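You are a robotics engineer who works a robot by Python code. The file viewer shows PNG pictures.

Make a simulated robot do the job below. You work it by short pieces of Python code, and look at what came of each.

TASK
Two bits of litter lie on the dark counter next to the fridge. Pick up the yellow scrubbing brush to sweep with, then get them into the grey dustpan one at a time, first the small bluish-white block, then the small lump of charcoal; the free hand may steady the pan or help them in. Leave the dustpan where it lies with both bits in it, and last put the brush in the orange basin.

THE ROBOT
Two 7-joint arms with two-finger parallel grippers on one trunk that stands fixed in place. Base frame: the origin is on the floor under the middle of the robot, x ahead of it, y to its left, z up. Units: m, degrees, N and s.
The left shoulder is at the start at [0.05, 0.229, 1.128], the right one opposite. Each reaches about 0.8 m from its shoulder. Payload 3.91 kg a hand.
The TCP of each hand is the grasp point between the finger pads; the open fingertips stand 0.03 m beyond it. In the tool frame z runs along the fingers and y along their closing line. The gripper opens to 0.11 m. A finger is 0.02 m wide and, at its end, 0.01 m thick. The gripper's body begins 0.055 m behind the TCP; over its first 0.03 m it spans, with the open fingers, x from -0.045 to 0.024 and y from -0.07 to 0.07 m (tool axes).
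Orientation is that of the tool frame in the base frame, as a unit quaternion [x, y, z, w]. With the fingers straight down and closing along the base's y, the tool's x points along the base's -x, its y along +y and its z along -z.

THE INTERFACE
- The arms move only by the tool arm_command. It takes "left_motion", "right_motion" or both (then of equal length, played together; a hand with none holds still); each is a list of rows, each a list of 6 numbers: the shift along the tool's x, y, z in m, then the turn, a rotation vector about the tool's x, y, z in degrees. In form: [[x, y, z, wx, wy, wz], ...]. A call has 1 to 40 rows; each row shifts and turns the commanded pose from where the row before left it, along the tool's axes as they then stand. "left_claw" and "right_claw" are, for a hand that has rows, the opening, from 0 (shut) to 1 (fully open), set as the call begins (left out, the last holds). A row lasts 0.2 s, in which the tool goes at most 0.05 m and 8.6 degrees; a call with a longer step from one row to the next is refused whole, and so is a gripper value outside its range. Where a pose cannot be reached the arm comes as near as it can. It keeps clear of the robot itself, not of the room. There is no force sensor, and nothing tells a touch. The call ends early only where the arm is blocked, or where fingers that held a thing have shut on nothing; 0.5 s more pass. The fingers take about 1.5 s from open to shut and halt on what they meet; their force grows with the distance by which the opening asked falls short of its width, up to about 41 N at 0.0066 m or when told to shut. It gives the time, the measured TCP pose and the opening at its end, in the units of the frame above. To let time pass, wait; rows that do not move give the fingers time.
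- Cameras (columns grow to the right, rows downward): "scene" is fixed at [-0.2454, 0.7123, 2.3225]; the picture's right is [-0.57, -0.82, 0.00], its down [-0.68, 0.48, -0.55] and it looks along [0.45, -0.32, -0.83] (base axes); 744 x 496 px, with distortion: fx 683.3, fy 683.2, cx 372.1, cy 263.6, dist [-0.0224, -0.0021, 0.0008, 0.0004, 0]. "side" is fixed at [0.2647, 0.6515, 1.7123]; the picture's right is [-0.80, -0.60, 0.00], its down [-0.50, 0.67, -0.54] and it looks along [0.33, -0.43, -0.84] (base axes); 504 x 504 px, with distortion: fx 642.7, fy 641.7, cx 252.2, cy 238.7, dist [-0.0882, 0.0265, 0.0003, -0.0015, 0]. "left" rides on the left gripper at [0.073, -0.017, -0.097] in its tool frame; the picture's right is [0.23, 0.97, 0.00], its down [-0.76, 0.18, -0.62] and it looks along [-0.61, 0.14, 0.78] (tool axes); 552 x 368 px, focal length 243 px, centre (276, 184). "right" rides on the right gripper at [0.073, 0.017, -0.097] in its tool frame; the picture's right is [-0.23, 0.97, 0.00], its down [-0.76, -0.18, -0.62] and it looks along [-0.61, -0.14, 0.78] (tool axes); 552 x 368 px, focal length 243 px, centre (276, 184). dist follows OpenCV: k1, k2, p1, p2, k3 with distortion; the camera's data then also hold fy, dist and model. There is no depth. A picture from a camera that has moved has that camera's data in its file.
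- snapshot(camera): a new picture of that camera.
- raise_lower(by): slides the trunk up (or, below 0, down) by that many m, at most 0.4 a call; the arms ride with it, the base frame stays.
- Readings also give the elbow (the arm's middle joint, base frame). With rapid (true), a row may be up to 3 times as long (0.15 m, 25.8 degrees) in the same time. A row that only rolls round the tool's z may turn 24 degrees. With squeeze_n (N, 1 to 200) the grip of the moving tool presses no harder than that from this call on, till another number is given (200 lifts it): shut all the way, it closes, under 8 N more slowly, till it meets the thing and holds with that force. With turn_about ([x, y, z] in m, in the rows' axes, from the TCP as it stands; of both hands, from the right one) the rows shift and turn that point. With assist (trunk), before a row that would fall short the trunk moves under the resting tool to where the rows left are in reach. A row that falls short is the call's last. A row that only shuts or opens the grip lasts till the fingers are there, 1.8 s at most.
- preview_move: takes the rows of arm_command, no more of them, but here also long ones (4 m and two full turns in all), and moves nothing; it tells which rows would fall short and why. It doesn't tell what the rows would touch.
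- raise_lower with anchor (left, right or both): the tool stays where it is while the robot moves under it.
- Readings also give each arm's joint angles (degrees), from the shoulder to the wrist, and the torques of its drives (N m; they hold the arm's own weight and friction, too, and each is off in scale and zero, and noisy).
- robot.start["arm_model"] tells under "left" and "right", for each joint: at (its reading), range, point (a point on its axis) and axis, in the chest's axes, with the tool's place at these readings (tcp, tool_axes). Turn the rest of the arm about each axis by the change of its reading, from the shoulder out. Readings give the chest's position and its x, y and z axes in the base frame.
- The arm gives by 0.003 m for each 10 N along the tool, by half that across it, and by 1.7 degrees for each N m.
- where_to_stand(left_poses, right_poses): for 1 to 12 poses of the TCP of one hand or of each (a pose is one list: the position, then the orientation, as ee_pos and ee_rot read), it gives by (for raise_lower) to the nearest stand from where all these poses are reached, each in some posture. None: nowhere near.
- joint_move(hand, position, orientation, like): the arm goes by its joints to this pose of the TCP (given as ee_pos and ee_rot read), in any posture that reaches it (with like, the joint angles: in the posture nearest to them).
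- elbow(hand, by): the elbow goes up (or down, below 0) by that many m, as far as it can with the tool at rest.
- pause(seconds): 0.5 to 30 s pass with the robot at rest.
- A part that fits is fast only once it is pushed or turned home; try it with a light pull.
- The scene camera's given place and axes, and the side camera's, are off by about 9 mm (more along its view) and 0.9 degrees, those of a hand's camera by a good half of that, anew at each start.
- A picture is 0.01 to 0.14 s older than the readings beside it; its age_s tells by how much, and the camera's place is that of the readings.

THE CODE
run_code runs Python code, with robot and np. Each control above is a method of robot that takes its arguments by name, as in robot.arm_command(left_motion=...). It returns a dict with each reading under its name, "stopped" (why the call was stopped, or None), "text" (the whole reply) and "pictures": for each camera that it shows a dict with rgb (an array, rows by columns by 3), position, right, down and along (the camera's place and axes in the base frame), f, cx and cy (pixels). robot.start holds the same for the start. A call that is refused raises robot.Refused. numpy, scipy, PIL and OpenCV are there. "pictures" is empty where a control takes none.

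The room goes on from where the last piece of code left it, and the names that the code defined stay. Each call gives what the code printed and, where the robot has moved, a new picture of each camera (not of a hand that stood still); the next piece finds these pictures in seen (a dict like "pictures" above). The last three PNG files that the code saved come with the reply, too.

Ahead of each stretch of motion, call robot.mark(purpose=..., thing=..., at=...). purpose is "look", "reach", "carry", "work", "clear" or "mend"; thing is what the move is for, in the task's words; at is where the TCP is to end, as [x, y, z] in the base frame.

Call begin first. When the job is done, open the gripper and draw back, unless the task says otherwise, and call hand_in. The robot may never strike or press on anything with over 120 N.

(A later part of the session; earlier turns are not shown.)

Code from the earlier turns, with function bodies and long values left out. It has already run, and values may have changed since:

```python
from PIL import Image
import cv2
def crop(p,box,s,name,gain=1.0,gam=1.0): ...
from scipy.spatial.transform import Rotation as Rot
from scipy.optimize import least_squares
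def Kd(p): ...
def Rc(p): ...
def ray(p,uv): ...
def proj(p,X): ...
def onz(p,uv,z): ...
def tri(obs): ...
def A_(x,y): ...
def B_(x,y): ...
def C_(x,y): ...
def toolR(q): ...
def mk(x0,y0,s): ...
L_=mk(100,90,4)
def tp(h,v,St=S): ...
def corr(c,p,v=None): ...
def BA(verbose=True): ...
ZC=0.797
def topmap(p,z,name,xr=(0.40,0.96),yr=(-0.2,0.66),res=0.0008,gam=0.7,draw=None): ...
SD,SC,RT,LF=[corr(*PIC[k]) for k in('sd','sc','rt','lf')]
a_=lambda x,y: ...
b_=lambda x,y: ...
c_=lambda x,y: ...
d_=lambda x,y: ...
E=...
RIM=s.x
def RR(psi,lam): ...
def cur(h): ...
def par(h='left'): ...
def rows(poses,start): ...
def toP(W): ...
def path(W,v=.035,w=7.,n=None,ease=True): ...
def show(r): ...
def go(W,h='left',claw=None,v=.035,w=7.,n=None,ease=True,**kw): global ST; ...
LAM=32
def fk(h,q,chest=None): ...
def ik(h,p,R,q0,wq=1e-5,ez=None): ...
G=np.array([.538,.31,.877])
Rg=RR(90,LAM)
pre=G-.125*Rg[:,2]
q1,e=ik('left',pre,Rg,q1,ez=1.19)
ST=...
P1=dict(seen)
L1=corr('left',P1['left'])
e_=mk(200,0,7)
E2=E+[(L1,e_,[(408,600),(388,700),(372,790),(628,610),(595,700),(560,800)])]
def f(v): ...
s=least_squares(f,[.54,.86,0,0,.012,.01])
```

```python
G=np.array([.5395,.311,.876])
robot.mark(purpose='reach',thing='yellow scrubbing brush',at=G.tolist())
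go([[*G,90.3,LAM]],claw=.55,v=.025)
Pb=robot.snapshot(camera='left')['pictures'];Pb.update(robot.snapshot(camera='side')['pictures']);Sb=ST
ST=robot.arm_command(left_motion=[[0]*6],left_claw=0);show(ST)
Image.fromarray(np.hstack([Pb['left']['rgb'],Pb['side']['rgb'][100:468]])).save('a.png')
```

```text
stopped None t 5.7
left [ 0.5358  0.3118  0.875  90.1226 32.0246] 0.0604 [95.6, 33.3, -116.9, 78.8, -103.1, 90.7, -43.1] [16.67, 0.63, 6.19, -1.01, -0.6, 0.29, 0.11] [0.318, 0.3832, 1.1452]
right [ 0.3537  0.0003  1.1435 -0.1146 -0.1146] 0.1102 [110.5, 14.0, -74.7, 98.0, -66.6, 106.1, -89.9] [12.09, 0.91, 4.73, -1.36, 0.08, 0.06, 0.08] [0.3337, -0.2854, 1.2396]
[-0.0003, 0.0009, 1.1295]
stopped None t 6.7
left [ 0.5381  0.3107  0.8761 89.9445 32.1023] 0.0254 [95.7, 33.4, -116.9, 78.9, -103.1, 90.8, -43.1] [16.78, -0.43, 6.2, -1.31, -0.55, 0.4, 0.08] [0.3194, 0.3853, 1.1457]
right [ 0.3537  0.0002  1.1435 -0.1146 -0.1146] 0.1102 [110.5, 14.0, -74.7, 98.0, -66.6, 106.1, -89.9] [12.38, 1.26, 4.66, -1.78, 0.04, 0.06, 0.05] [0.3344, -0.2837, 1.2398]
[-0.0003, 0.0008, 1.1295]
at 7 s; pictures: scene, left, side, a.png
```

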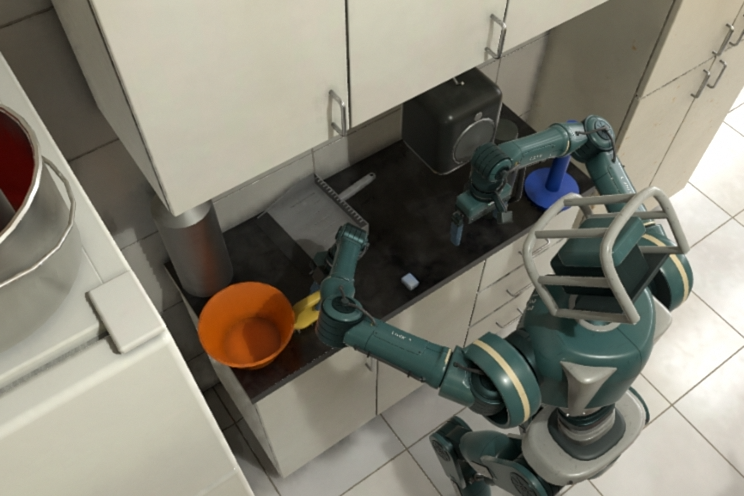

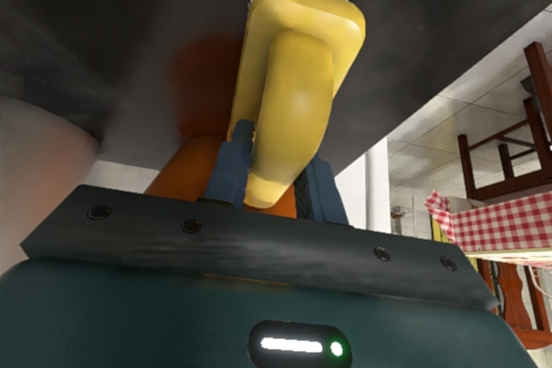

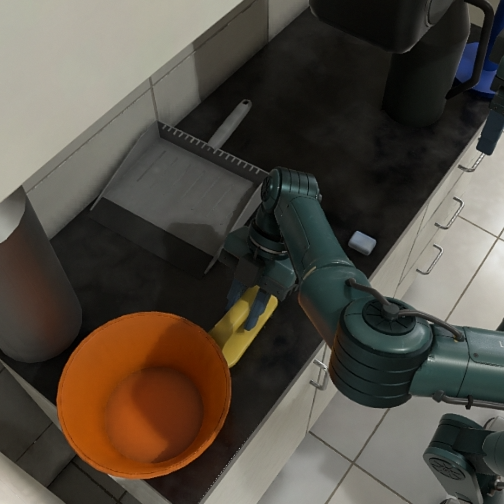

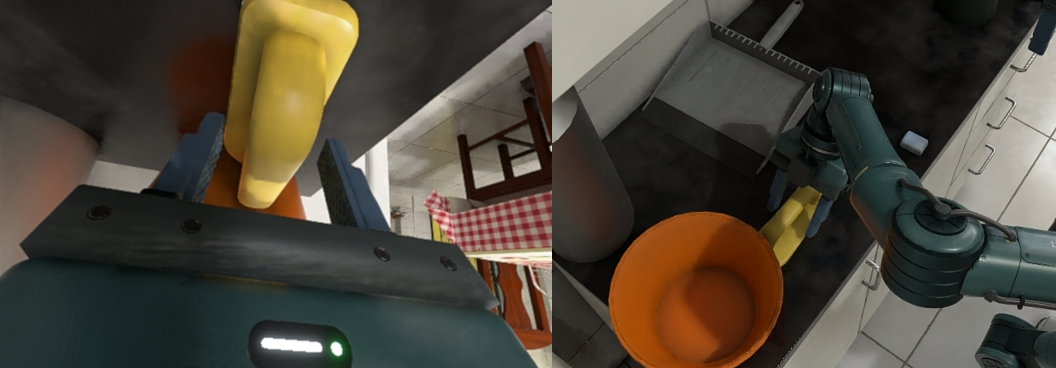

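```python
PG=dict(seen);SG=ST
EST={'left':(np.array([.5372,.311,.8757]),(Rot.from_quat([Sb['left_ee_rot'],SG['left_ee_rot']]).mean()).as_matrix()),'right':cur('right')}
def parE(h='left'):
    p,R=EST[h];psi=np.degrees(np.arctan2(-R[0,1],R[1,1]));f=np.array([np.cos(np.radians(psi)),np.sin(np.radians(psi)),0])
    return np.array([*p,psi,np.degrees(np.arctan2(R[:,2]@f,-R[2,2]))])
def go(W,h='left',claw=None,v=.035,w=7.,n=None,ease=True,dry=False,**kw):
    global ST
    Pp=path([parE(h)]+list(W),v,w,n,ease);ps=toP(Pp)
    a={h+'_motion':rows(ps,EST[h])}
    t=robot.preview_move(**a)['text']
    if dry or 'short' in t: print('PREVIEW',len(Pp),t);return Pp if dry else 1/0
    if claw is not None: a[h+'_claw']=claw
    ST=robot.arm_command(**a,**kw);show(ST)
    p,R=cur(h);q,Q=ps[-1];k=.3 if np.linalg.norm(p-q)<.006 and not ST['stopped'] else 1
    dr=Rot.from_matrix(Q.T@R).as_rotvec();print('err',p-q,np.degrees(dr))
    EST[h]=(q+k*(p-q),Q@Rot.from_rotvec(k*dr).as_matrix());return ST
ZS=.8757+.0025
Wc=[[.535,.285,.888,88,LAM],[.51,.21,.925,65,LAM],[.455,.06,.925,5,LAM],[.4407,.016,.905,-9,LAM],[.4407,.016,ZS,-9,LAM]]
go([[.33,-.19,1.1435,0,0]],'right',dry=True)
print(go(Wc,v=[.02,.035,.035,.03,.015],dry=True))
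```

```text
PREVIEW 8 every row is in reach
PREVIEW 19 left hand would fall short: row 12, 13, 14, 15 (row 12: the arm would meet the other arm; short by 0.017 m and 7.0 degrees; another posture of the arm reaches the last pose; with assist the robot looks for a place from which the rows are in reach)
[[ 0.5369  0.3038  0.8791 89.7993 32.038 ]
 [ 0.5355  0.2895  0.8858 88.4955 32.0026]
 [ 0.53    0.2635  0.9005 83.4801 32.    ]
 [ 0.5223  0.242   0.9137 76.5389 32.    ]
 [ 0.5148  0.2228  0.9226 69.5976 32.    ]
 [ 0.5077  0.2033  0.925  62.6566 32.    ]
 [ 0.501   0.1847  0.925  55.7154 32.    ]
 [ 0.4945  0.1672  0.925  48.7743 32.    ]
 [ 0.4883  0.1506  0.925  41.8332 32.    ]
 [ 0.4822  0.1345  0.925  34.892  32.    ]
 [ 0.4761  0.1184  0.925  27.9509 32.    ]
 [ 0.4699  0.1018  0.925  21.0098 32.    ]
 [ 0.4636  0.0845  0.925  14.0686 32.    ]
 [ 0.4571  0.066   0.925   7.1275 32.    ]
 [ 0.4502  0.0455  0.9224  0.1865 32.    ]
 [ 0.443   0.0233  0.9131 -6.7553 32.    ]
 [ 0.4407  0.016   0.896  -9.     32.    ]
 [ 0.4407  0.016   0.8841 -9.     32.    ]
 [ 0.4407  0.016   0.8782 -9.     32.    ]]
at 7 s; pictures: scene, side
```

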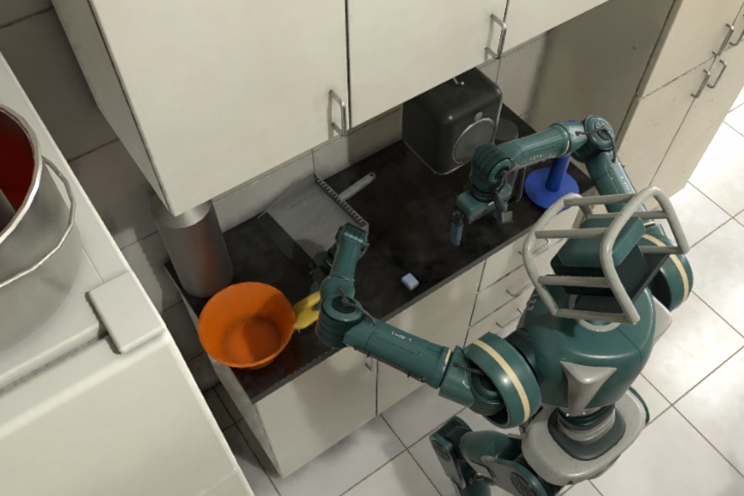

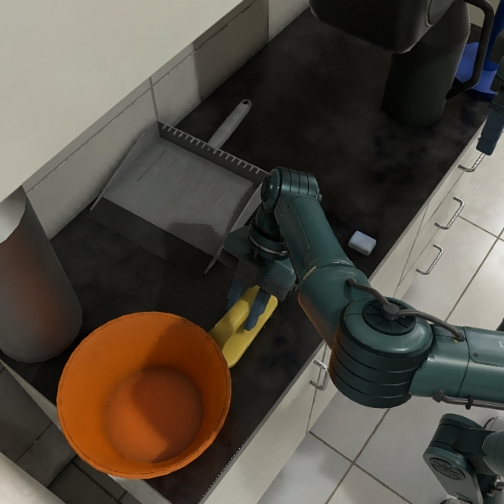

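```python
robot.mark(purpose='clear',thing='free hand, out of the way of the brush',at=[.33,-.19,1.1435])
go([[.33,-.19,1.1435,0,0]],'right')
Wc[-1][2]=ZS+.002
robot.mark(purpose='carry',thing='yellow scrubbing brush, to behind the bluish-white block',at=Wc[-1][:3])
go(Wc,v=[.02,.035,.035,.03,.015])
```

```text
stopped None t 8.7
left [ 0.538   0.3106  0.8761 89.9445 32.1023] 0.0252 [95.8, 33.4, -116.9, 79.0, -103.1, 90.8, -43.1] [17.25, -0.45, 6.19, -1.21, -0.59, 0.41, 0.09] [0.3194, 0.3853, 1.1457]
right [ 0.3292 -0.1899  1.1411 -0.1146 -0.0001] 0.1102 [117.2, 50.9, -79.7, 118.3, -58.6, 107.9, -105.7] [9.61, -0.97, 4.28, -2.13, 0.14, 0.2, 0.12] [0.2386, -0.4573, 1.2308]
[-0.0003, -0.0005, 1.128]
err [-0.0008  0.0001 -0.0024] [-0.1146  0.      0.1146]
stopped None t 13.0
left [ 0.4439  0.0161  0.8806 -8.7152 31.6722] 0.0252 [97.9, 18.0, -114.5, 114.1, -126.3, 68.4, -80.5] [14.15, 1.69, 7.25, -0.36, -1.08, 0.18, 0.11] [0.3476, 0.3087, 1.1591]
right [ 0.3292 -0.1897  1.1411 -0.1146 -0.1146] 0.1102 [117.3, 50.8, -79.7, 118.3, -58.6, 108.0, -105.6] [9.2, -1.48, 4.37, -2.25, 0.03, 0.06, 0.0] [0.2386, -0.4573, 1.2308]
[-0.0002, -0.0005, 1.128]
err [0.0032 0.0001 0.0004] [-0.1226  0.3277 -0.259 ]
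at 13 s; pictures: scene, right, left, side
```

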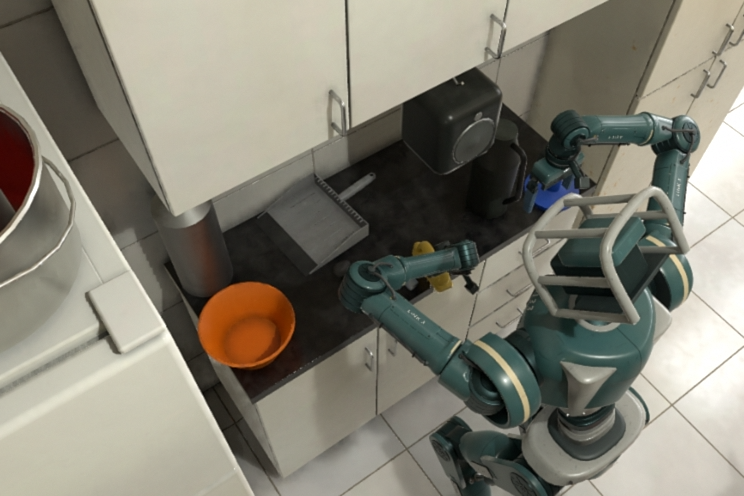

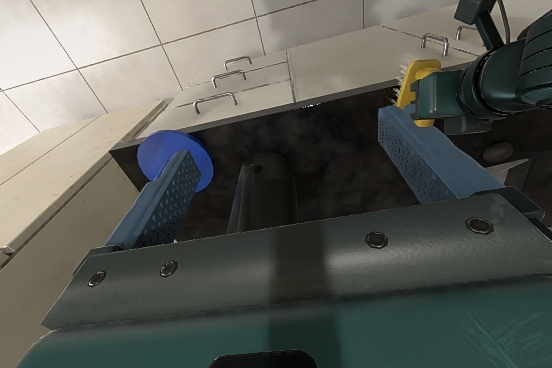

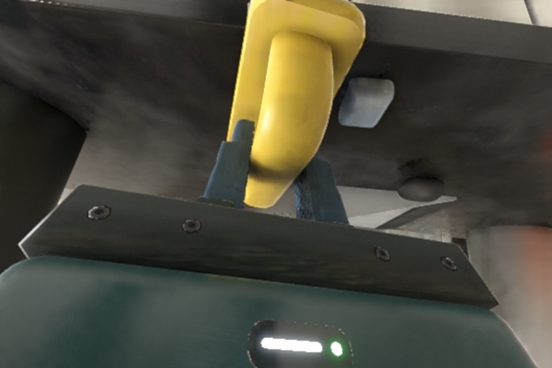

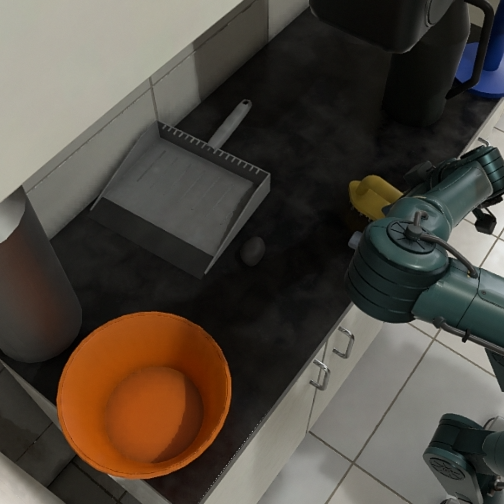

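```python
P2=dict(seen);S2=ST
L2=corr('left',P2['left']);R2=corr('right',P2['right'])
crop(L2,(300,50,480,240),5,'a.png',gam=.7)
crop(R2,(370,40,552,200),6,'b.png',gam=.6)
OUT=np.array([(-.059,.018),(-.05,.0245),(-.02,.0262),(.015,.029),(.066,.032),(.085,.027),(.098,.018),(.106,0)]);OUT=np.vstack([OUT,(OUT*[1,-1])[-2::-1]])
def bw(w,uv):
    c,s=np.cos(np.radians(w[3])),np.sin(np.radians(w[3]));return np.array(w[:2])+np.array(uv)@np.array([[c,s],[-s,c]])
def wb(w,xy):
    c,s=np.cos(np.radians(w[3])),np.sin(np.radians(w[3]));return (np.array(xy)-w[:2])@np.array([[c,-s],[s,c]])
print(tri([(SD,A_(877,488)),(RT,C_(171,208)),(L2,(366,101))]))
print(tri([(SD,A_(548,513)),(SC,B_(648,513)),(L2,(421,188.5)),(R2,(499,152))]))
print(tri([(SD,A_(405,581)),(SC,B_(517,536)),(L2,(456,198))]))
```

```text
(array([0.4739, 0.0737, 0.8059]), [array([0.2, 1. ]), array([ 0.3, -0.3]), array([-3. ,  2.3])])
(array([0.6084, 0.1996, 0.8118]), [array([0.5, 0.8]), array([-0.2,  0.5]), array([1.1, 2.2]), array([-2.2,  0.6])])
(array([0.6508, 0.275 , 0.7988]), [array([-0.3,  0.4]), array([0.3, 0. ]), array([-0.3,  0.3])])
at 13 s; pictures: a.png, b.png
```

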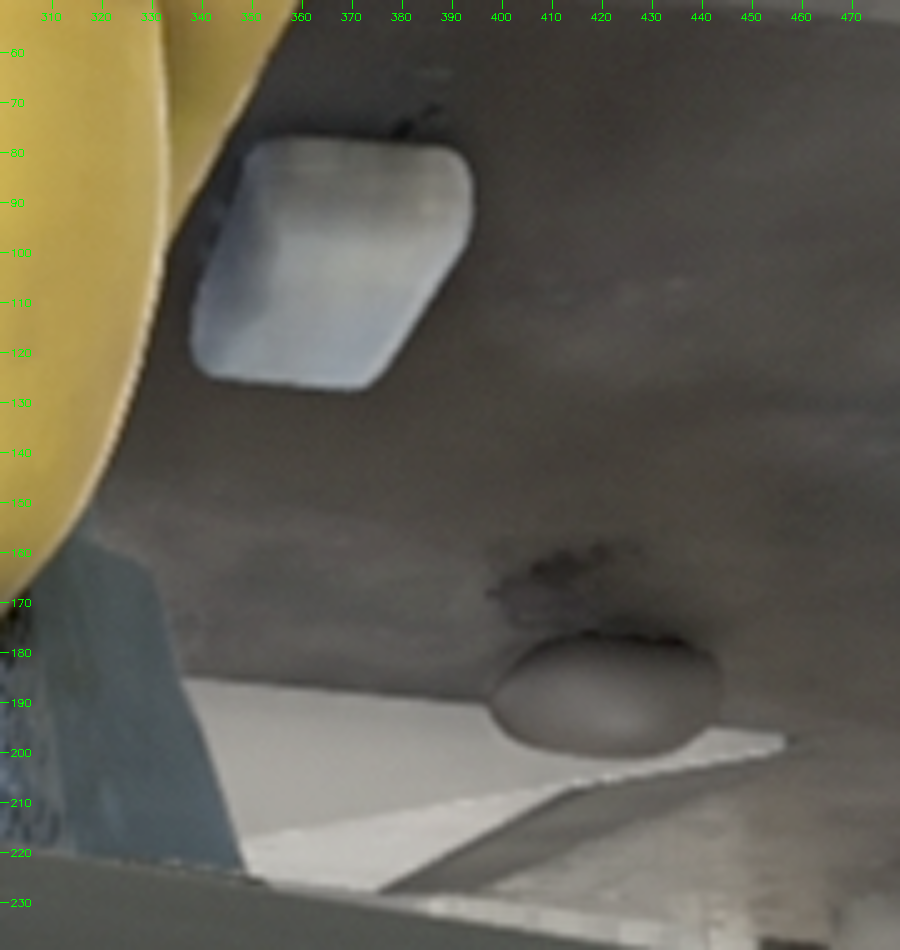

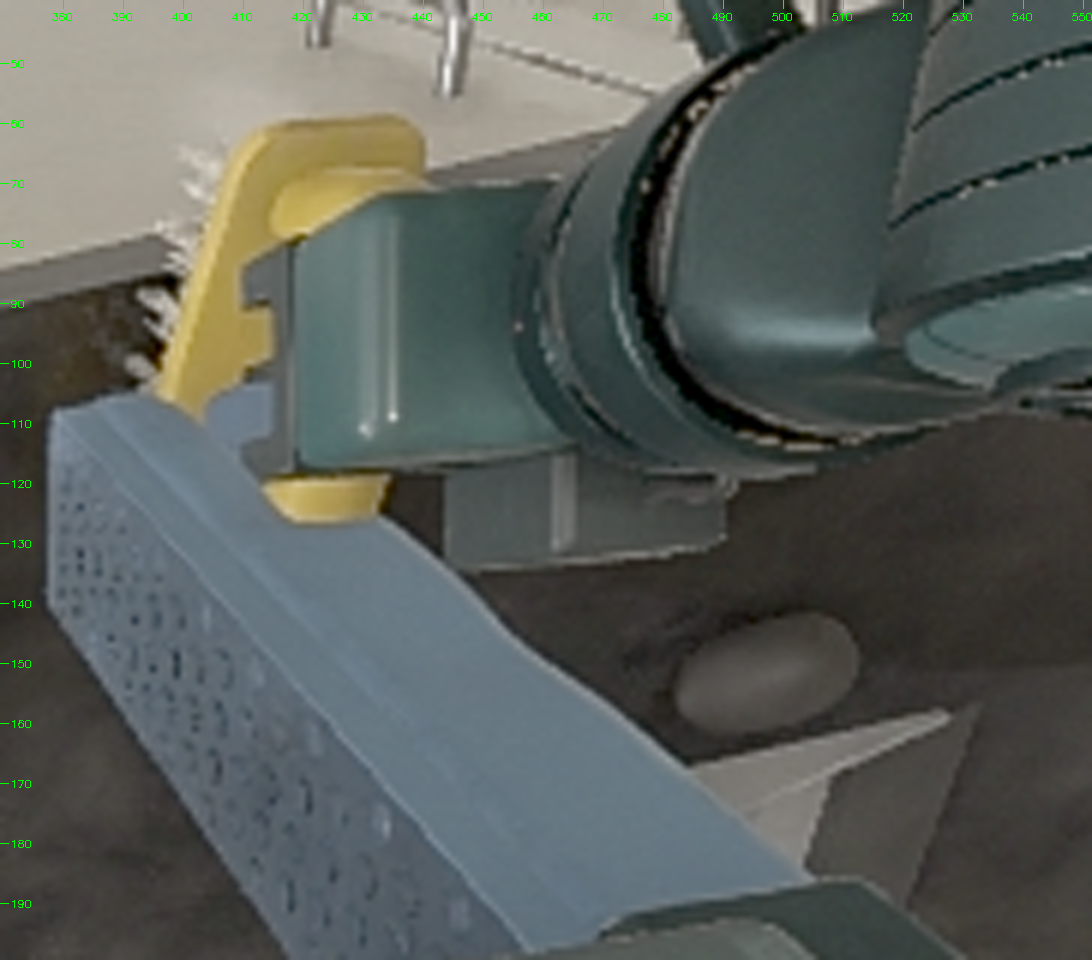

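```python
Ws=[[.444,.032,ZS,-9,LAM],[.469,.22,ZS,-9,LAM],[.488,.30,ZS,-14,LAM]]
robot.mark(purpose='work',thing='small bluish-white block, swept with the brush',at=Ws[-1][:3])
go(Ws,v=.018)
```

```text
stopped None t 16.8
left [  0.4887   0.2997   0.878  -14.0742  32.0374] 0.0252 [103.5, 67.8, -123.4, 114.3, -118.1, 43.5, -134.5] [11.64, -2.47, 7.97, 0.0, -0.66, -0.4, 0.11] [0.1832, 0.5105, 1.1491]
right [ 0.3292 -0.1896  1.1411 -0.1146 -0.1146] 0.1102 [117.2, 50.8, -79.7, 118.3, -58.6, 108.0, -105.6] [9.42, -1.8, 3.83, -2.65, -0.05, 0.09, 0.06] [0.2386, -0.4573, 1.2308]
[-0.0002, -0.0004, 1.128]
err [ 0.0007 -0.0003 -0.0002] [-0.0432 -0.0374  0.1146]
at 17 s; pictures: scene, left, side
```

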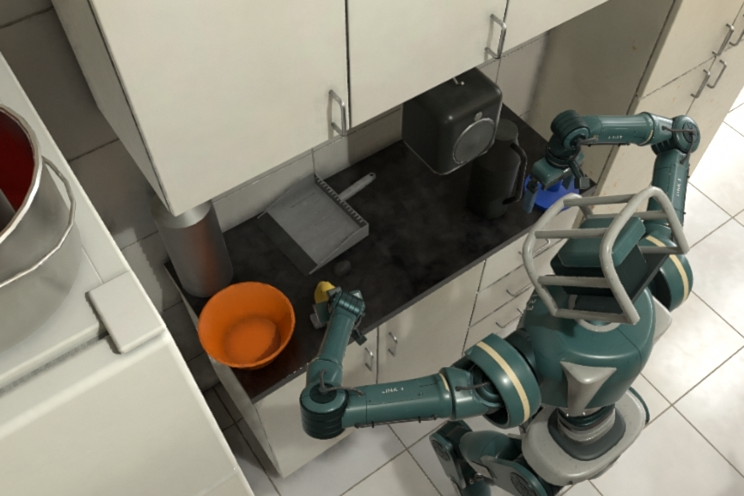

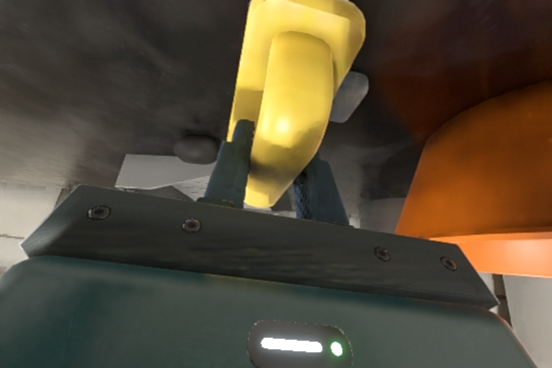

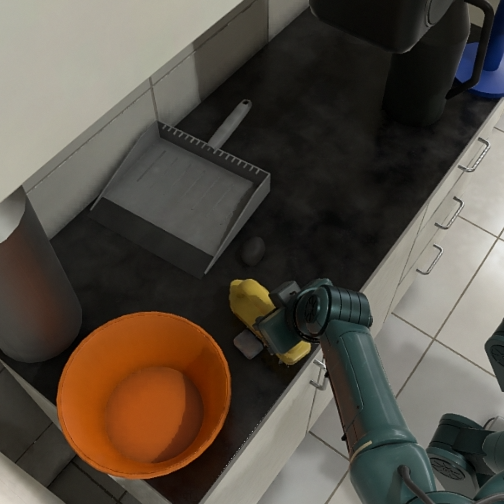

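```python
P3=dict(seen);S3=ST
L3=corr('left',P3['left']);SD3=corr('side',P3['side'])
B1=onz(SD3,(248,344),ZC+.008);print(B1,wb(parE(),B1[:2]))
def dr(im,px):
    cv2.polylines(im,[np.array([px(*q) for q in bw(parE(),OUT)])],True,(255,0,0),1)
topmap(SD3,ZC+.008,'a.png',xr=(.42,.8),yr=(.1,.5),res=.0004,draw=dr)
crop(L3,(100,110,330,210),5,'b.png',gam=.7)
crop(L3,(380,70,552,290),4,'c.png',gam=.7)
print([np.linalg.norm(onz(L3,q,ZC)[:2]-RIM[:2]) for q in[(440,125),(470,107),(510,94),(550,87)]])
```

```text
[0.5162 0.3335 0.805 ] [0.019  0.0394]
[np.float64(0.075497597242169), np.float64(0.0742624597518313), np.float64(0.06969120582306651), np.float64(0.06443107325975224)]
at 17 s; pictures: a.png, b.png, c.png
```

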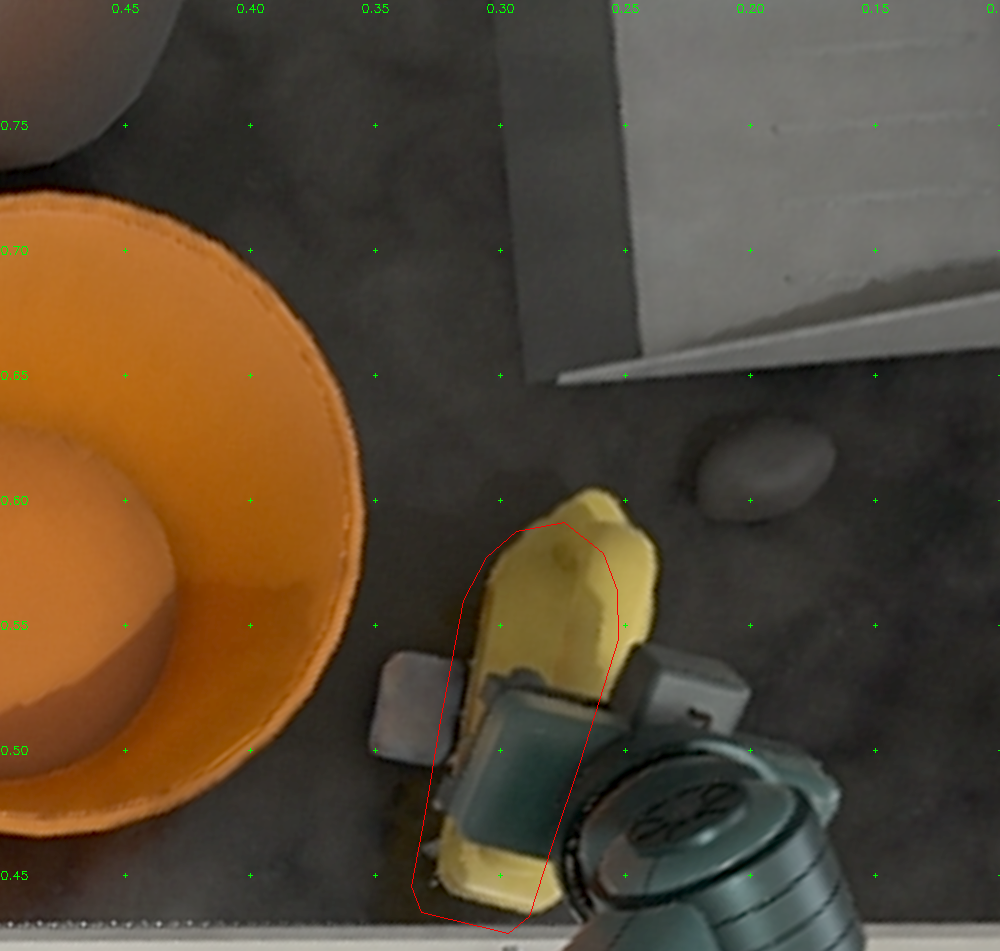

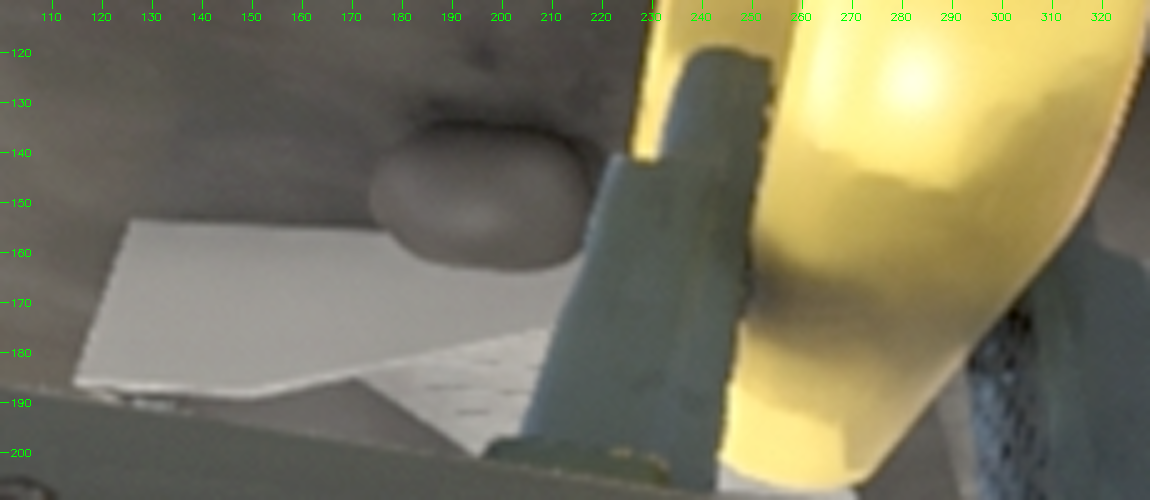

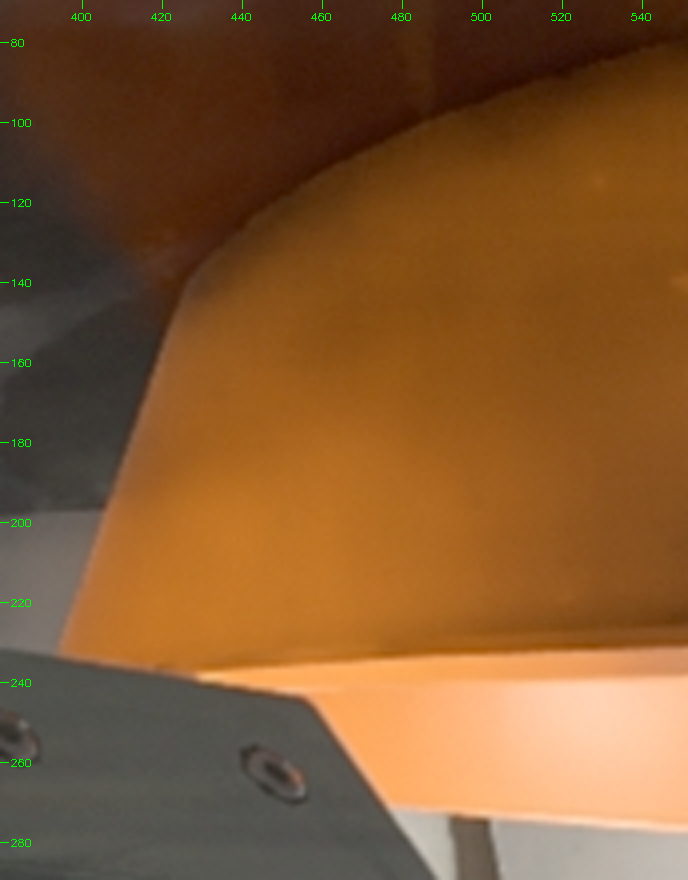

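```python
def dense(P,n=8):
    P=np.vstack([P,P[:1]]);return np.vstack([P[i]+(P[i+1]-P[i])*t for i in range(len(P)-1) for t in np.arange(n)/n])
OD=dense(OUT);HD=np.array([(.09,0),(.087,.012),(.087,-.012),(.07,.015),(.03,.015),(0,.03),(-.045,.012)])
COAL=np.array([.6115,.1945]);th=np.linspace(0,2*np.pi,40)
def ell(c,a,b,ang):
    ang=np.radians(ang);return c+np.stack([a*np.cos(th),b*np.sin(th)],1)@np.array([[np.cos(ang),np.sin(ang)],[-np.sin(ang),np.cos(ang)]])
WALL=np.linspace([.649,.277],[.667,.072],60)
from scipy.spatial.distance import cdist
def sim(W,b0,r,mu,coal=True,pr=False):
    Pp=path(W,v=.001,w=.5,ease=False);b=np.array(b0[:2],float);prev=np.array(W[0],float);fl=.07;out=[]
    for i,w in enumerate(Pp):
        u,v=wb(w,b);pen=v+(.0226+fl*u+r)
        if pen>0 and -.06<u<.09 and v<0:
            a=np.radians(w[3]-90)-fl;n=np.array([np.cos(a),np.sin(a)]);t=np.array([-n[1],n[0]])
            d=bw(w,wb(prev,b))-b;b=b+n*pen+t*np.clip(d@t,-mu*pen,mu*pen)
        prev=w;O=bw(w,OD)
        out.append([*w[[0,1,3]],*b,wb(w,b)[0],cdist([b],WALL).min()-.025,cdist(O,[RIM[:2]]).min()-.089,cdist(bw(w,HD),[RIM[:2]]).min()-.105,cdist(O,ell(COAL,.027,.02,-72)).min() if coal else 1,cdist(O,WALL).min()])
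    out=np.array(out)
    if pr: print(np.round(out[::20],3))
    print('mu',mu,'end',out[-1,3:6],'u range',out[:,5].min().round(3),out[:,5].max().round(3),'min: bit-wall,body-basin,handle-basin,coal,brush-wall',out[:,6:].min(0))
W2=[[.453,.30,ZS,88,LAM],[.515,.292,ZS,90,LAM],[.565,.296,ZS,86,LAM],[.61,.318,ZS,72,LAM],[.652,.345,ZS,55,LAM],[.70,.352,ZS,35,LAM],[.728,.335,ZS,17,LAM],[.738,.25,ZS,6,LAM]]
for mu in(.1,.3,.6,1.):sim(W2,B1,.02,mu,pr=mu==.6)
```

```text
mu 0.1 end [ 0.7036  0.2063 -0.0387] u range -0.039 0.038 min: bit-wall,body-basin,handle-basin,coal,brush-wall [0.0216 0.0093 0.0058 0.0232 0.014 ]
mu 0.3 end [ 0.7287  0.2072 -0.0138] u range -0.014 0.038 min: bit-wall,body-basin,handle-basin,coal,brush-wall [0.031  0.0093 0.0058 0.0232 0.014 ]
[[ 0.454  0.3   88.091  0.516  0.334  0.036  0.119  0.044  0.041  0.122  0.169]
 [ 0.474  0.296 89.385  0.519  0.333  0.038  0.116  0.037  0.033  0.102  0.149]
 [ 0.493  0.293 89.905  0.539  0.331  0.038  0.098  0.03   0.027  0.082  0.129]
 [ 0.513  0.292 90.     0.559  0.33   0.038  0.08   0.023  0.02   0.064  0.109]
 [ 0.533  0.293 89.328  0.579  0.33   0.038  0.063  0.015  0.015  0.047  0.089]
 [ 0.553  0.294 87.461  0.6    0.33   0.038  0.047  0.01   0.01   0.034  0.07 ]
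 [ 0.573  0.298 84.585  0.621  0.331  0.038  0.036  0.01   0.009  0.024  0.051]
 [ 0.591  0.306 79.117  0.642  0.335  0.038  0.033  0.009  0.006  0.026  0.036]
 [ 0.608  0.317 72.728  0.662  0.339  0.038  0.039  0.013  0.009  0.034  0.025]
 [ 0.624  0.328 66.506  0.679  0.341  0.034  0.046  0.021  0.018  0.047  0.018]
 [ 0.641  0.34  59.796  0.693  0.341  0.027  0.053  0.032  0.032  0.061  0.015]
 [ 0.659  0.347 52.116  0.709  0.339  0.025  0.062  0.051  0.049  0.073  0.015]
 [ 0.679  0.35  44.445  0.726  0.335  0.023  0.071  0.071  0.056  0.084  0.019]
 [ 0.699  0.352 35.628  0.741  0.328  0.021  0.08   0.085  0.067  0.096  0.029]
 [ 0.716  0.347 25.631  0.753  0.316  0.021  0.087  0.093  0.085  0.102  0.035]
 [ 0.729  0.333 16.341  0.761  0.297  0.021  0.089  0.104  0.102  0.101  0.036]
 [ 0.733  0.314 11.309  0.762  0.275  0.021  0.088  0.12   0.117  0.09   0.031]
 [ 0.736  0.294  8.295  0.763  0.253  0.021  0.086  0.136  0.133  0.079  0.03 ]
 [ 0.737  0.274  6.636  0.763  0.233  0.021  0.085  0.152  0.15   0.068  0.029]
 [ 0.738  0.254  6.017  0.763  0.212  0.021  0.083  0.17   0.167  0.058  0.027]]
mu 0.6 end [0.7631 0.2083 0.0206] u range 0.021 0.038 min: bit-wall,body-basin,handle-basin,coal,brush-wall [0.0332 0.0093 0.0058 0.0232 0.014 ]
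mu 1.0 end [0.7792 0.2089 0.0366] u range 0.036 0.038 min: bit-wall,body-basin,handle-basin,coal,brush-wall [0.0332 0.0093 0.0058 0.0232 0.014 ]
at 17 s; pictures: none, as the robot has not moved
```

```python
W2=[[.453,.298,ZS,88,LAM],[.515,.288,ZS,90,LAM],[.565,.290,ZS,85,LAM],[.61,.313,ZS,70,LAM],[.652,.346,ZS,54,LAM],[.695,.352,ZS,36,LAM]]
for mu in(.1,.3,1.):sim(W2,B1,.02,mu)
Wt=[[.484,.288,ZS+.018,-12,LAM],[.474,.284,ZS+.033,10,LAM],[.455,.294,ZS+.033,72,LAM],[.453,.298,ZS+.018,87,LAM],W2[0]]
robot.mark(purpose='carry',thing='yellow scrubbing brush, to the other side of the block',at=W2[0][:3])
go(Wt,v=.016,w=7.5)
Pm=ST['pictures']
print('block',onz(SD,(248,344),ZC+.008))
```

```text
mu 0.1 end [ 0.6897  0.2986 -0.0357] u range -0.036 0.041 min: bit-wall,body-basin,handle-basin,coal,brush-wall [0.0176 0.0153 0.0127 0.0182 0.0154]
mu 0.3 end [ 0.7051  0.3082 -0.0175] u range -0.018 0.04 min: bit-wall,body-basin,handle-basin,coal,brush-wall [0.0254 0.0153 0.0127 0.0182 0.0154]
mu 1.0 end [0.7454 0.3334 0.0298] u range 0.03 0.04 min: bit-wall,body-basin,handle-basin,coal,brush-wall [0.0277 0.0153 0.0127 0.0182 0.0154]
stopped None t 20.8
left [ 0.4519  0.2986  0.8768 88.1307 31.9251] 0.0252 [95.4, 43.5, -113.4, 103.4, -107.5, 97.2, -30.8] [14.63, 0.58, 6.9, -0.41, -0.59, 0.47, 0.05] [0.2893, 0.4302, 1.1418]
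right [ 0.3292 -0.1896  1.1411 -0.1146 -0.1146] 0.1102 [117.3, 50.7, -79.6, 118.2, -58.5, 108.1, -105.6] [9.25, -1.73, 3.73, -2.25, 0.09, 0.05, 0.09] [0.2323, -0.458, 1.2305]
[-0.0002, -0.0004, 1.1284]
err [-0.0011  0.0006 -0.0014] [-0.0225  0.0749 -0.1401]
block [0.5162 0.3335 0.805 ]
at 21 s; pictures: scene, left, side
```

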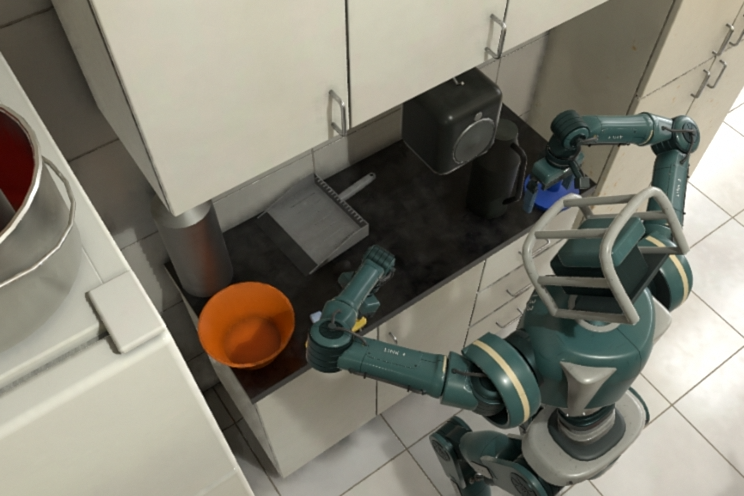

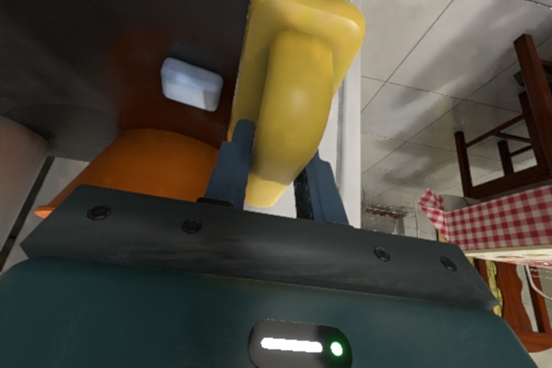

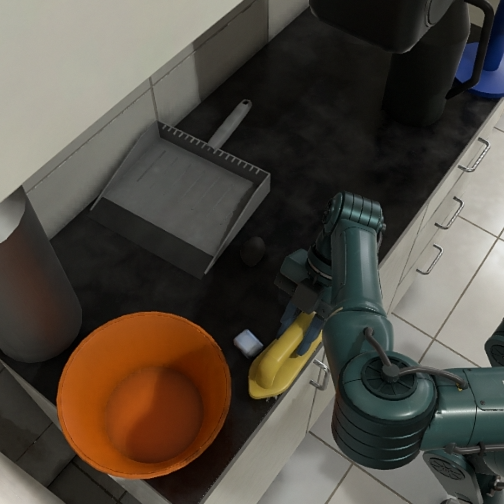

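```python
P4=dict(seen);S4=ST
robot.mark(purpose='work',thing='small bluish-white block, swept to the dustpan mouth',at=W2[4][:3])
go(W2[1:5],v=.014,w=5)
def dr(im,px):
    cv2.polylines(im,[np.array([px(*q) for q in bw(parE(),OUT)])],True,(255,0,0),1)
def look(xr=(.5,.92),yr=(.05,.5)):
    p=corr('side',robot.snapshot(camera='side')['pictures']['side']);topmap(p,ZC+.008,'a.png',xr=xr,yr=yr,res=.0005,draw=dr);return p
look()
```

```text
stopped None t 24.9
left [ 0.6525  0.3459  0.8793 54.2002 31.8276] 0.0252 [91.1, 30.9, -111.5, 58.7, -111.6, 70.2, -89.0] [18.65, -0.26, 5.97, -1.88, -1.01, -0.09, 0.05] [0.3266, 0.3701, 1.128]
right [ 0.3292 -0.1896  1.1411 -0.1146 -0.1146] 0.1102 [117.3, 50.7, -79.6, 118.2, -58.5, 108.1, -105.6] [9.45, -1.97, 3.94, -2.43, 0.02, 0.06, 0.08] [0.2358, -0.458, 1.2301]
[-0.0002, -0.0003, 1.1284]
err [ 0.0005 -0.0001  0.0011] [-0.1183  0.1725 -0.1622]
at 25 s; pictures: scene, left, side, a.png
```

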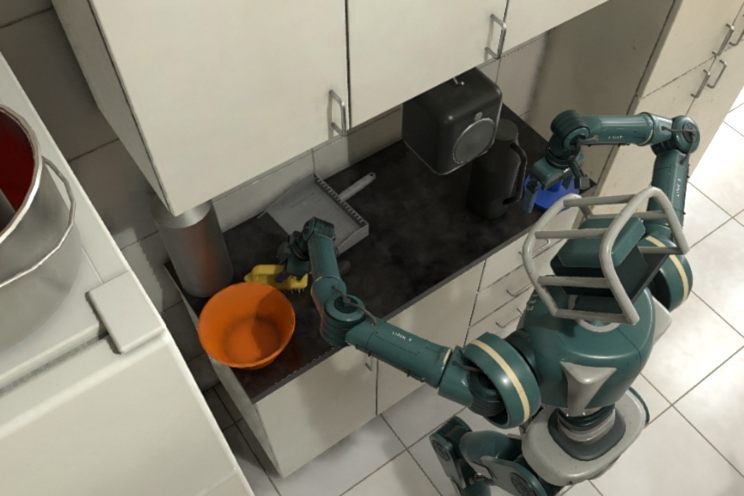

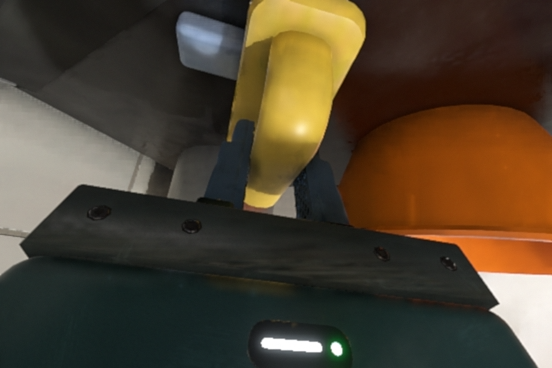

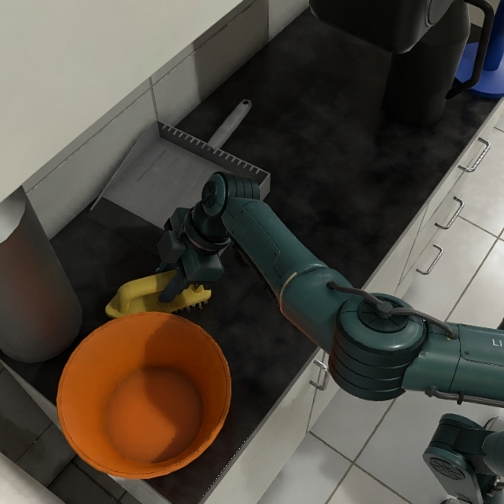

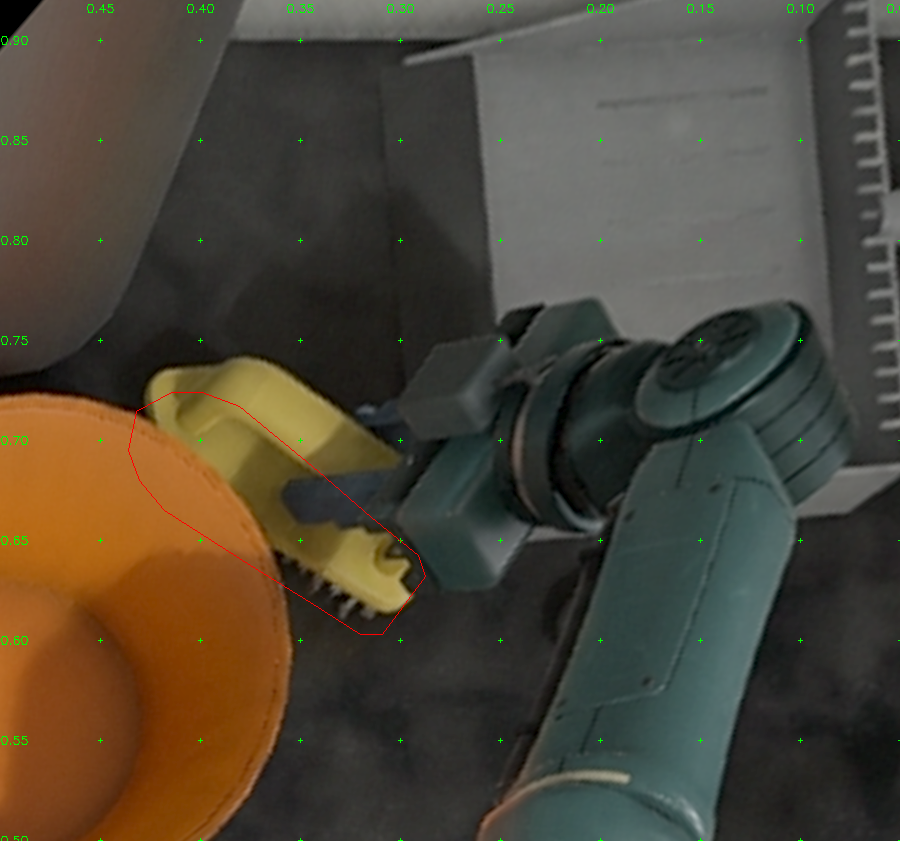

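```python
P5=dict(seen);S5=ST
L5=corr('left',P5['left'])
crop(L5,(0,0,280,180),5,'a.png',gam=.55)
for q in[(210,45)]:
    b=onz(L5,q,ZC+.0075);print(b,wb(parE(),b[:2]))
L4=corr('left',P4['left']);print(onz(L4,(192,84),ZC+.0075))
for mu in(.2,.3,.4,.5):sim(W2[:5],B1,.02,mu)
topmap(L5,ZC,'b.png',xr=(.62,.92),yr=(.15,.45),res=.0004,gam=.55)
```

```text
[0.692  0.3217 0.8045] [ 0.0037 -0.0465]
[0.5162 0.3357 0.8045]
mu 0.2 end [ 0.6819  0.3155 -0.0071] u range -0.007 0.04 min: bit-wall,body-basin,handle-basin,coal,brush-wall [0.0222 0.0153 0.0127 0.0182 0.013 ]
mu 0.3 end [ 0.6861  0.3206 -0.0005] u range -0.001 0.04 min: bit-wall,body-basin,handle-basin,coal,brush-wall [0.0254 0.0153 0.0127 0.0182 0.013 ]
mu 0.4 end [0.6902 0.3254 0.0058] u range 0.006 0.04 min: bit-wall,body-basin,handle-basin,coal,brush-wall [0.0272 0.0153 0.0127 0.0182 0.013 ]
mu 0.5 end [0.694  0.3299 0.0117] u range 0.012 0.04 min: bit-wall,body-basin,handle-basin,coal,brush-wall [0.0277 0.0153 0.0127 0.0182 0.013 ]
at 25 s; pictures: a.png, b.png
```

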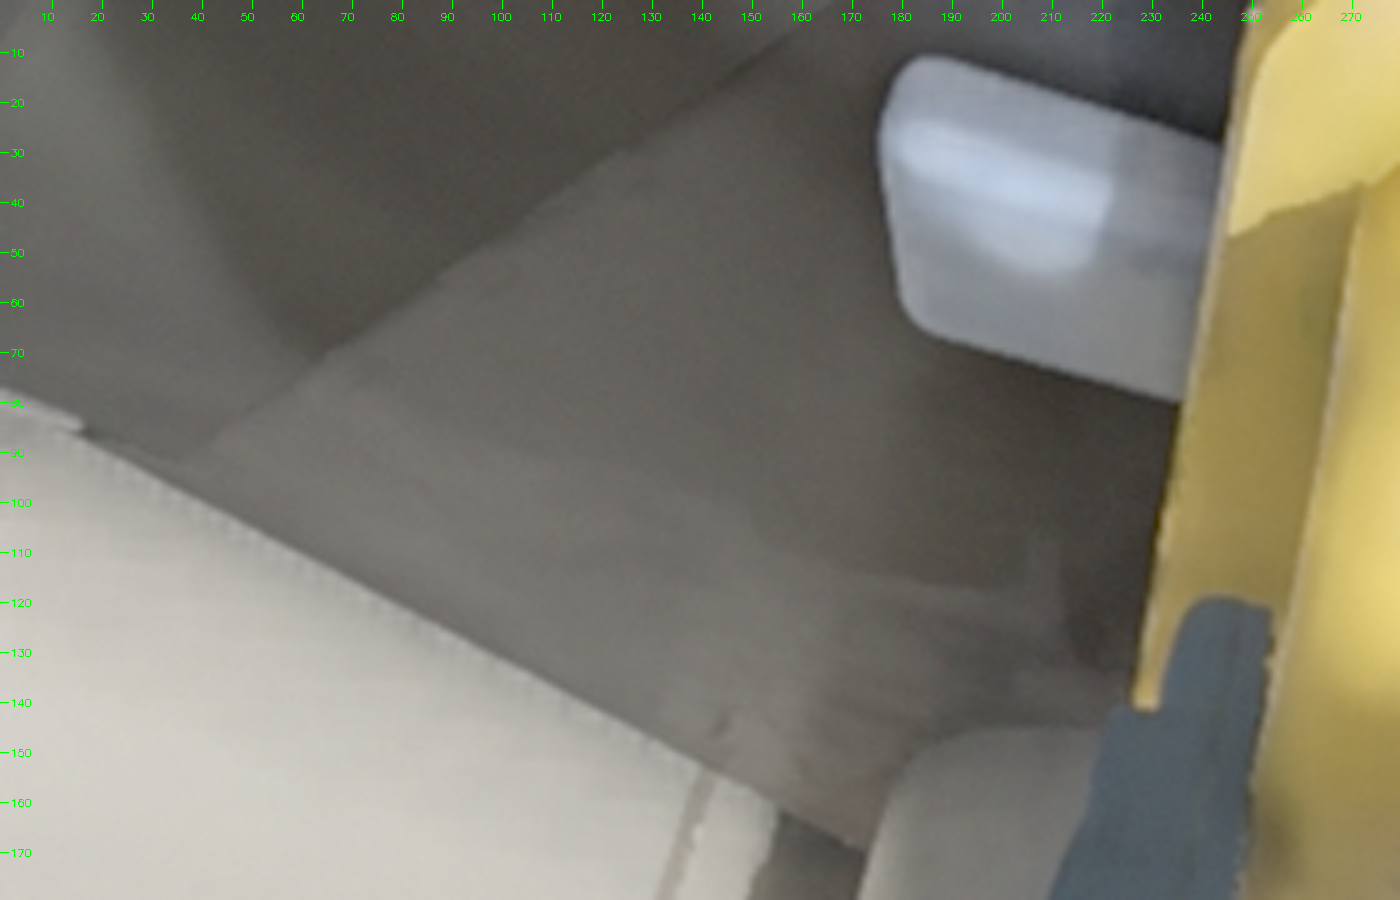

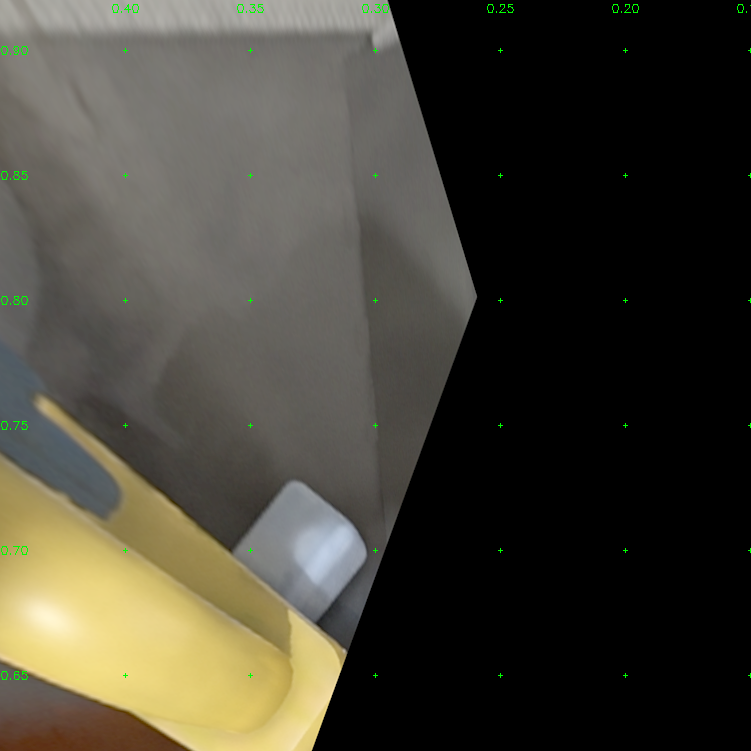

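```python
g_=mk(370,40,6);h_=mk(300,50,5)
nrm=np.array([-np.sin(np.radians(4.8)),np.cos(np.radians(4.8)),0])
for z in(ZC,ZC+.003,ZC+.006,ZC+.009):
    a=[onz(R2,g_(*q),ZC)@nrm for q in[(976,712),(912,900)]];b=[onz(R2,g_(*q),z)@nrm for q in[(830,782),(807,876)]]
    c=[onz(SD,A_(*q),ZC)@nrm for q in[(392,598),(300,546)]];d=[onz(SD,A_(*q),z)@nrm for q in[(430,531),(300,459)]]
    print(round(z-ZC,3),np.round([np.mean(a),np.mean(b),np.mean(c),np.mean(d),np.mean(a)-np.mean(b),np.mean(c)-np.mean(d)],4),onz(L2,h_(565,793),z)@nrm,onz(L2,h_(380,890),z)@nrm)
W3=[list(parE()),[.668,.352,ZS,36,LAM],[.697,.342,ZS,25,LAM],[.722,.315,ZS+.002,20,LAM],[.738,.275,ZS+.004,12,LAM],[.742,.225,ZS+.005,8,LAM]]
for mu in(.2,.37,.6):sim(W3,[.69,.323],.02,mu,pr=mu==.37)
_=go(W3[1:],v=.01,w=4,dry=True)
```

```text
0.0 [0.2361 0.1943 0.2304 0.1836 0.0418 0.0467] 0.19430364974513453 0.1942040836838001
0.003 [0.2361 0.1917 0.2304 0.1851 0.0444 0.0453] 0.18970168137936944 0.18960436493583138
0.006 [0.2361 0.189  0.2304 0.1865 0.0471 0.0438] 0.18509971301360445 0.18500464618786258
0.009 [0.2361 0.1863 0.2304 0.188  0.0497 0.0424] 0.18049774464783935 0.18040492743989384
mu 0.2 end [ 0.7354  0.1819 -0.0126] u range -0.013 0.004 min: bit-wall,body-basin,handle-basin,coal,brush-wall [0.0366 0.0437 0.0432 0.0543 0.016 ]
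[[ 0.652  0.346 53.562  0.69   0.323  0.004  0.037  0.044  0.045  0.071  0.016]
 [ 0.659  0.351 43.593  0.691  0.322  0.003  0.037  0.056  0.043  0.079  0.024]
 [ 0.672  0.351 33.632  0.698  0.317  0.002  0.038  0.069  0.05   0.086  0.027]
 [ 0.691  0.345 26.659  0.709  0.306 -0.001  0.042  0.083  0.068  0.089  0.025]
 [ 0.707  0.334 22.885  0.72   0.293 -0.004  0.048  0.097  0.088  0.087  0.021]
 [ 0.72   0.318 20.608  0.731  0.277 -0.004  0.057  0.115  0.108  0.082  0.022]
 [ 0.73   0.301 16.963  0.738  0.259 -0.004  0.062  0.132  0.128  0.077  0.025]
 [ 0.737  0.282 13.085  0.742  0.24  -0.004  0.065  0.149  0.146  0.071  0.027]
 [ 0.74   0.263 10.626  0.744  0.22  -0.004  0.064  0.166  0.163  0.063  0.029]
 [ 0.741  0.243  8.847  0.744  0.201 -0.004  0.063  0.183  0.18   0.058  0.029]]
mu 0.37 end [ 0.744   0.1825 -0.0039] u range -0.004 0.004 min: bit-wall,body-basin,handle-basin,coal,brush-wall [0.0366 0.0437 0.0432 0.0543 0.016 ]
mu 0.6 end [0.751  0.183  0.0031] u range 0.003 0.004 min: bit-wall,body-basin,handle-basin,coal,brush-wall [0.0366 0.0437 0.0432 0.0543 0.016 ]
PREVIEW 23 every row is in reach
at 25 s; pictures: scene, side
```

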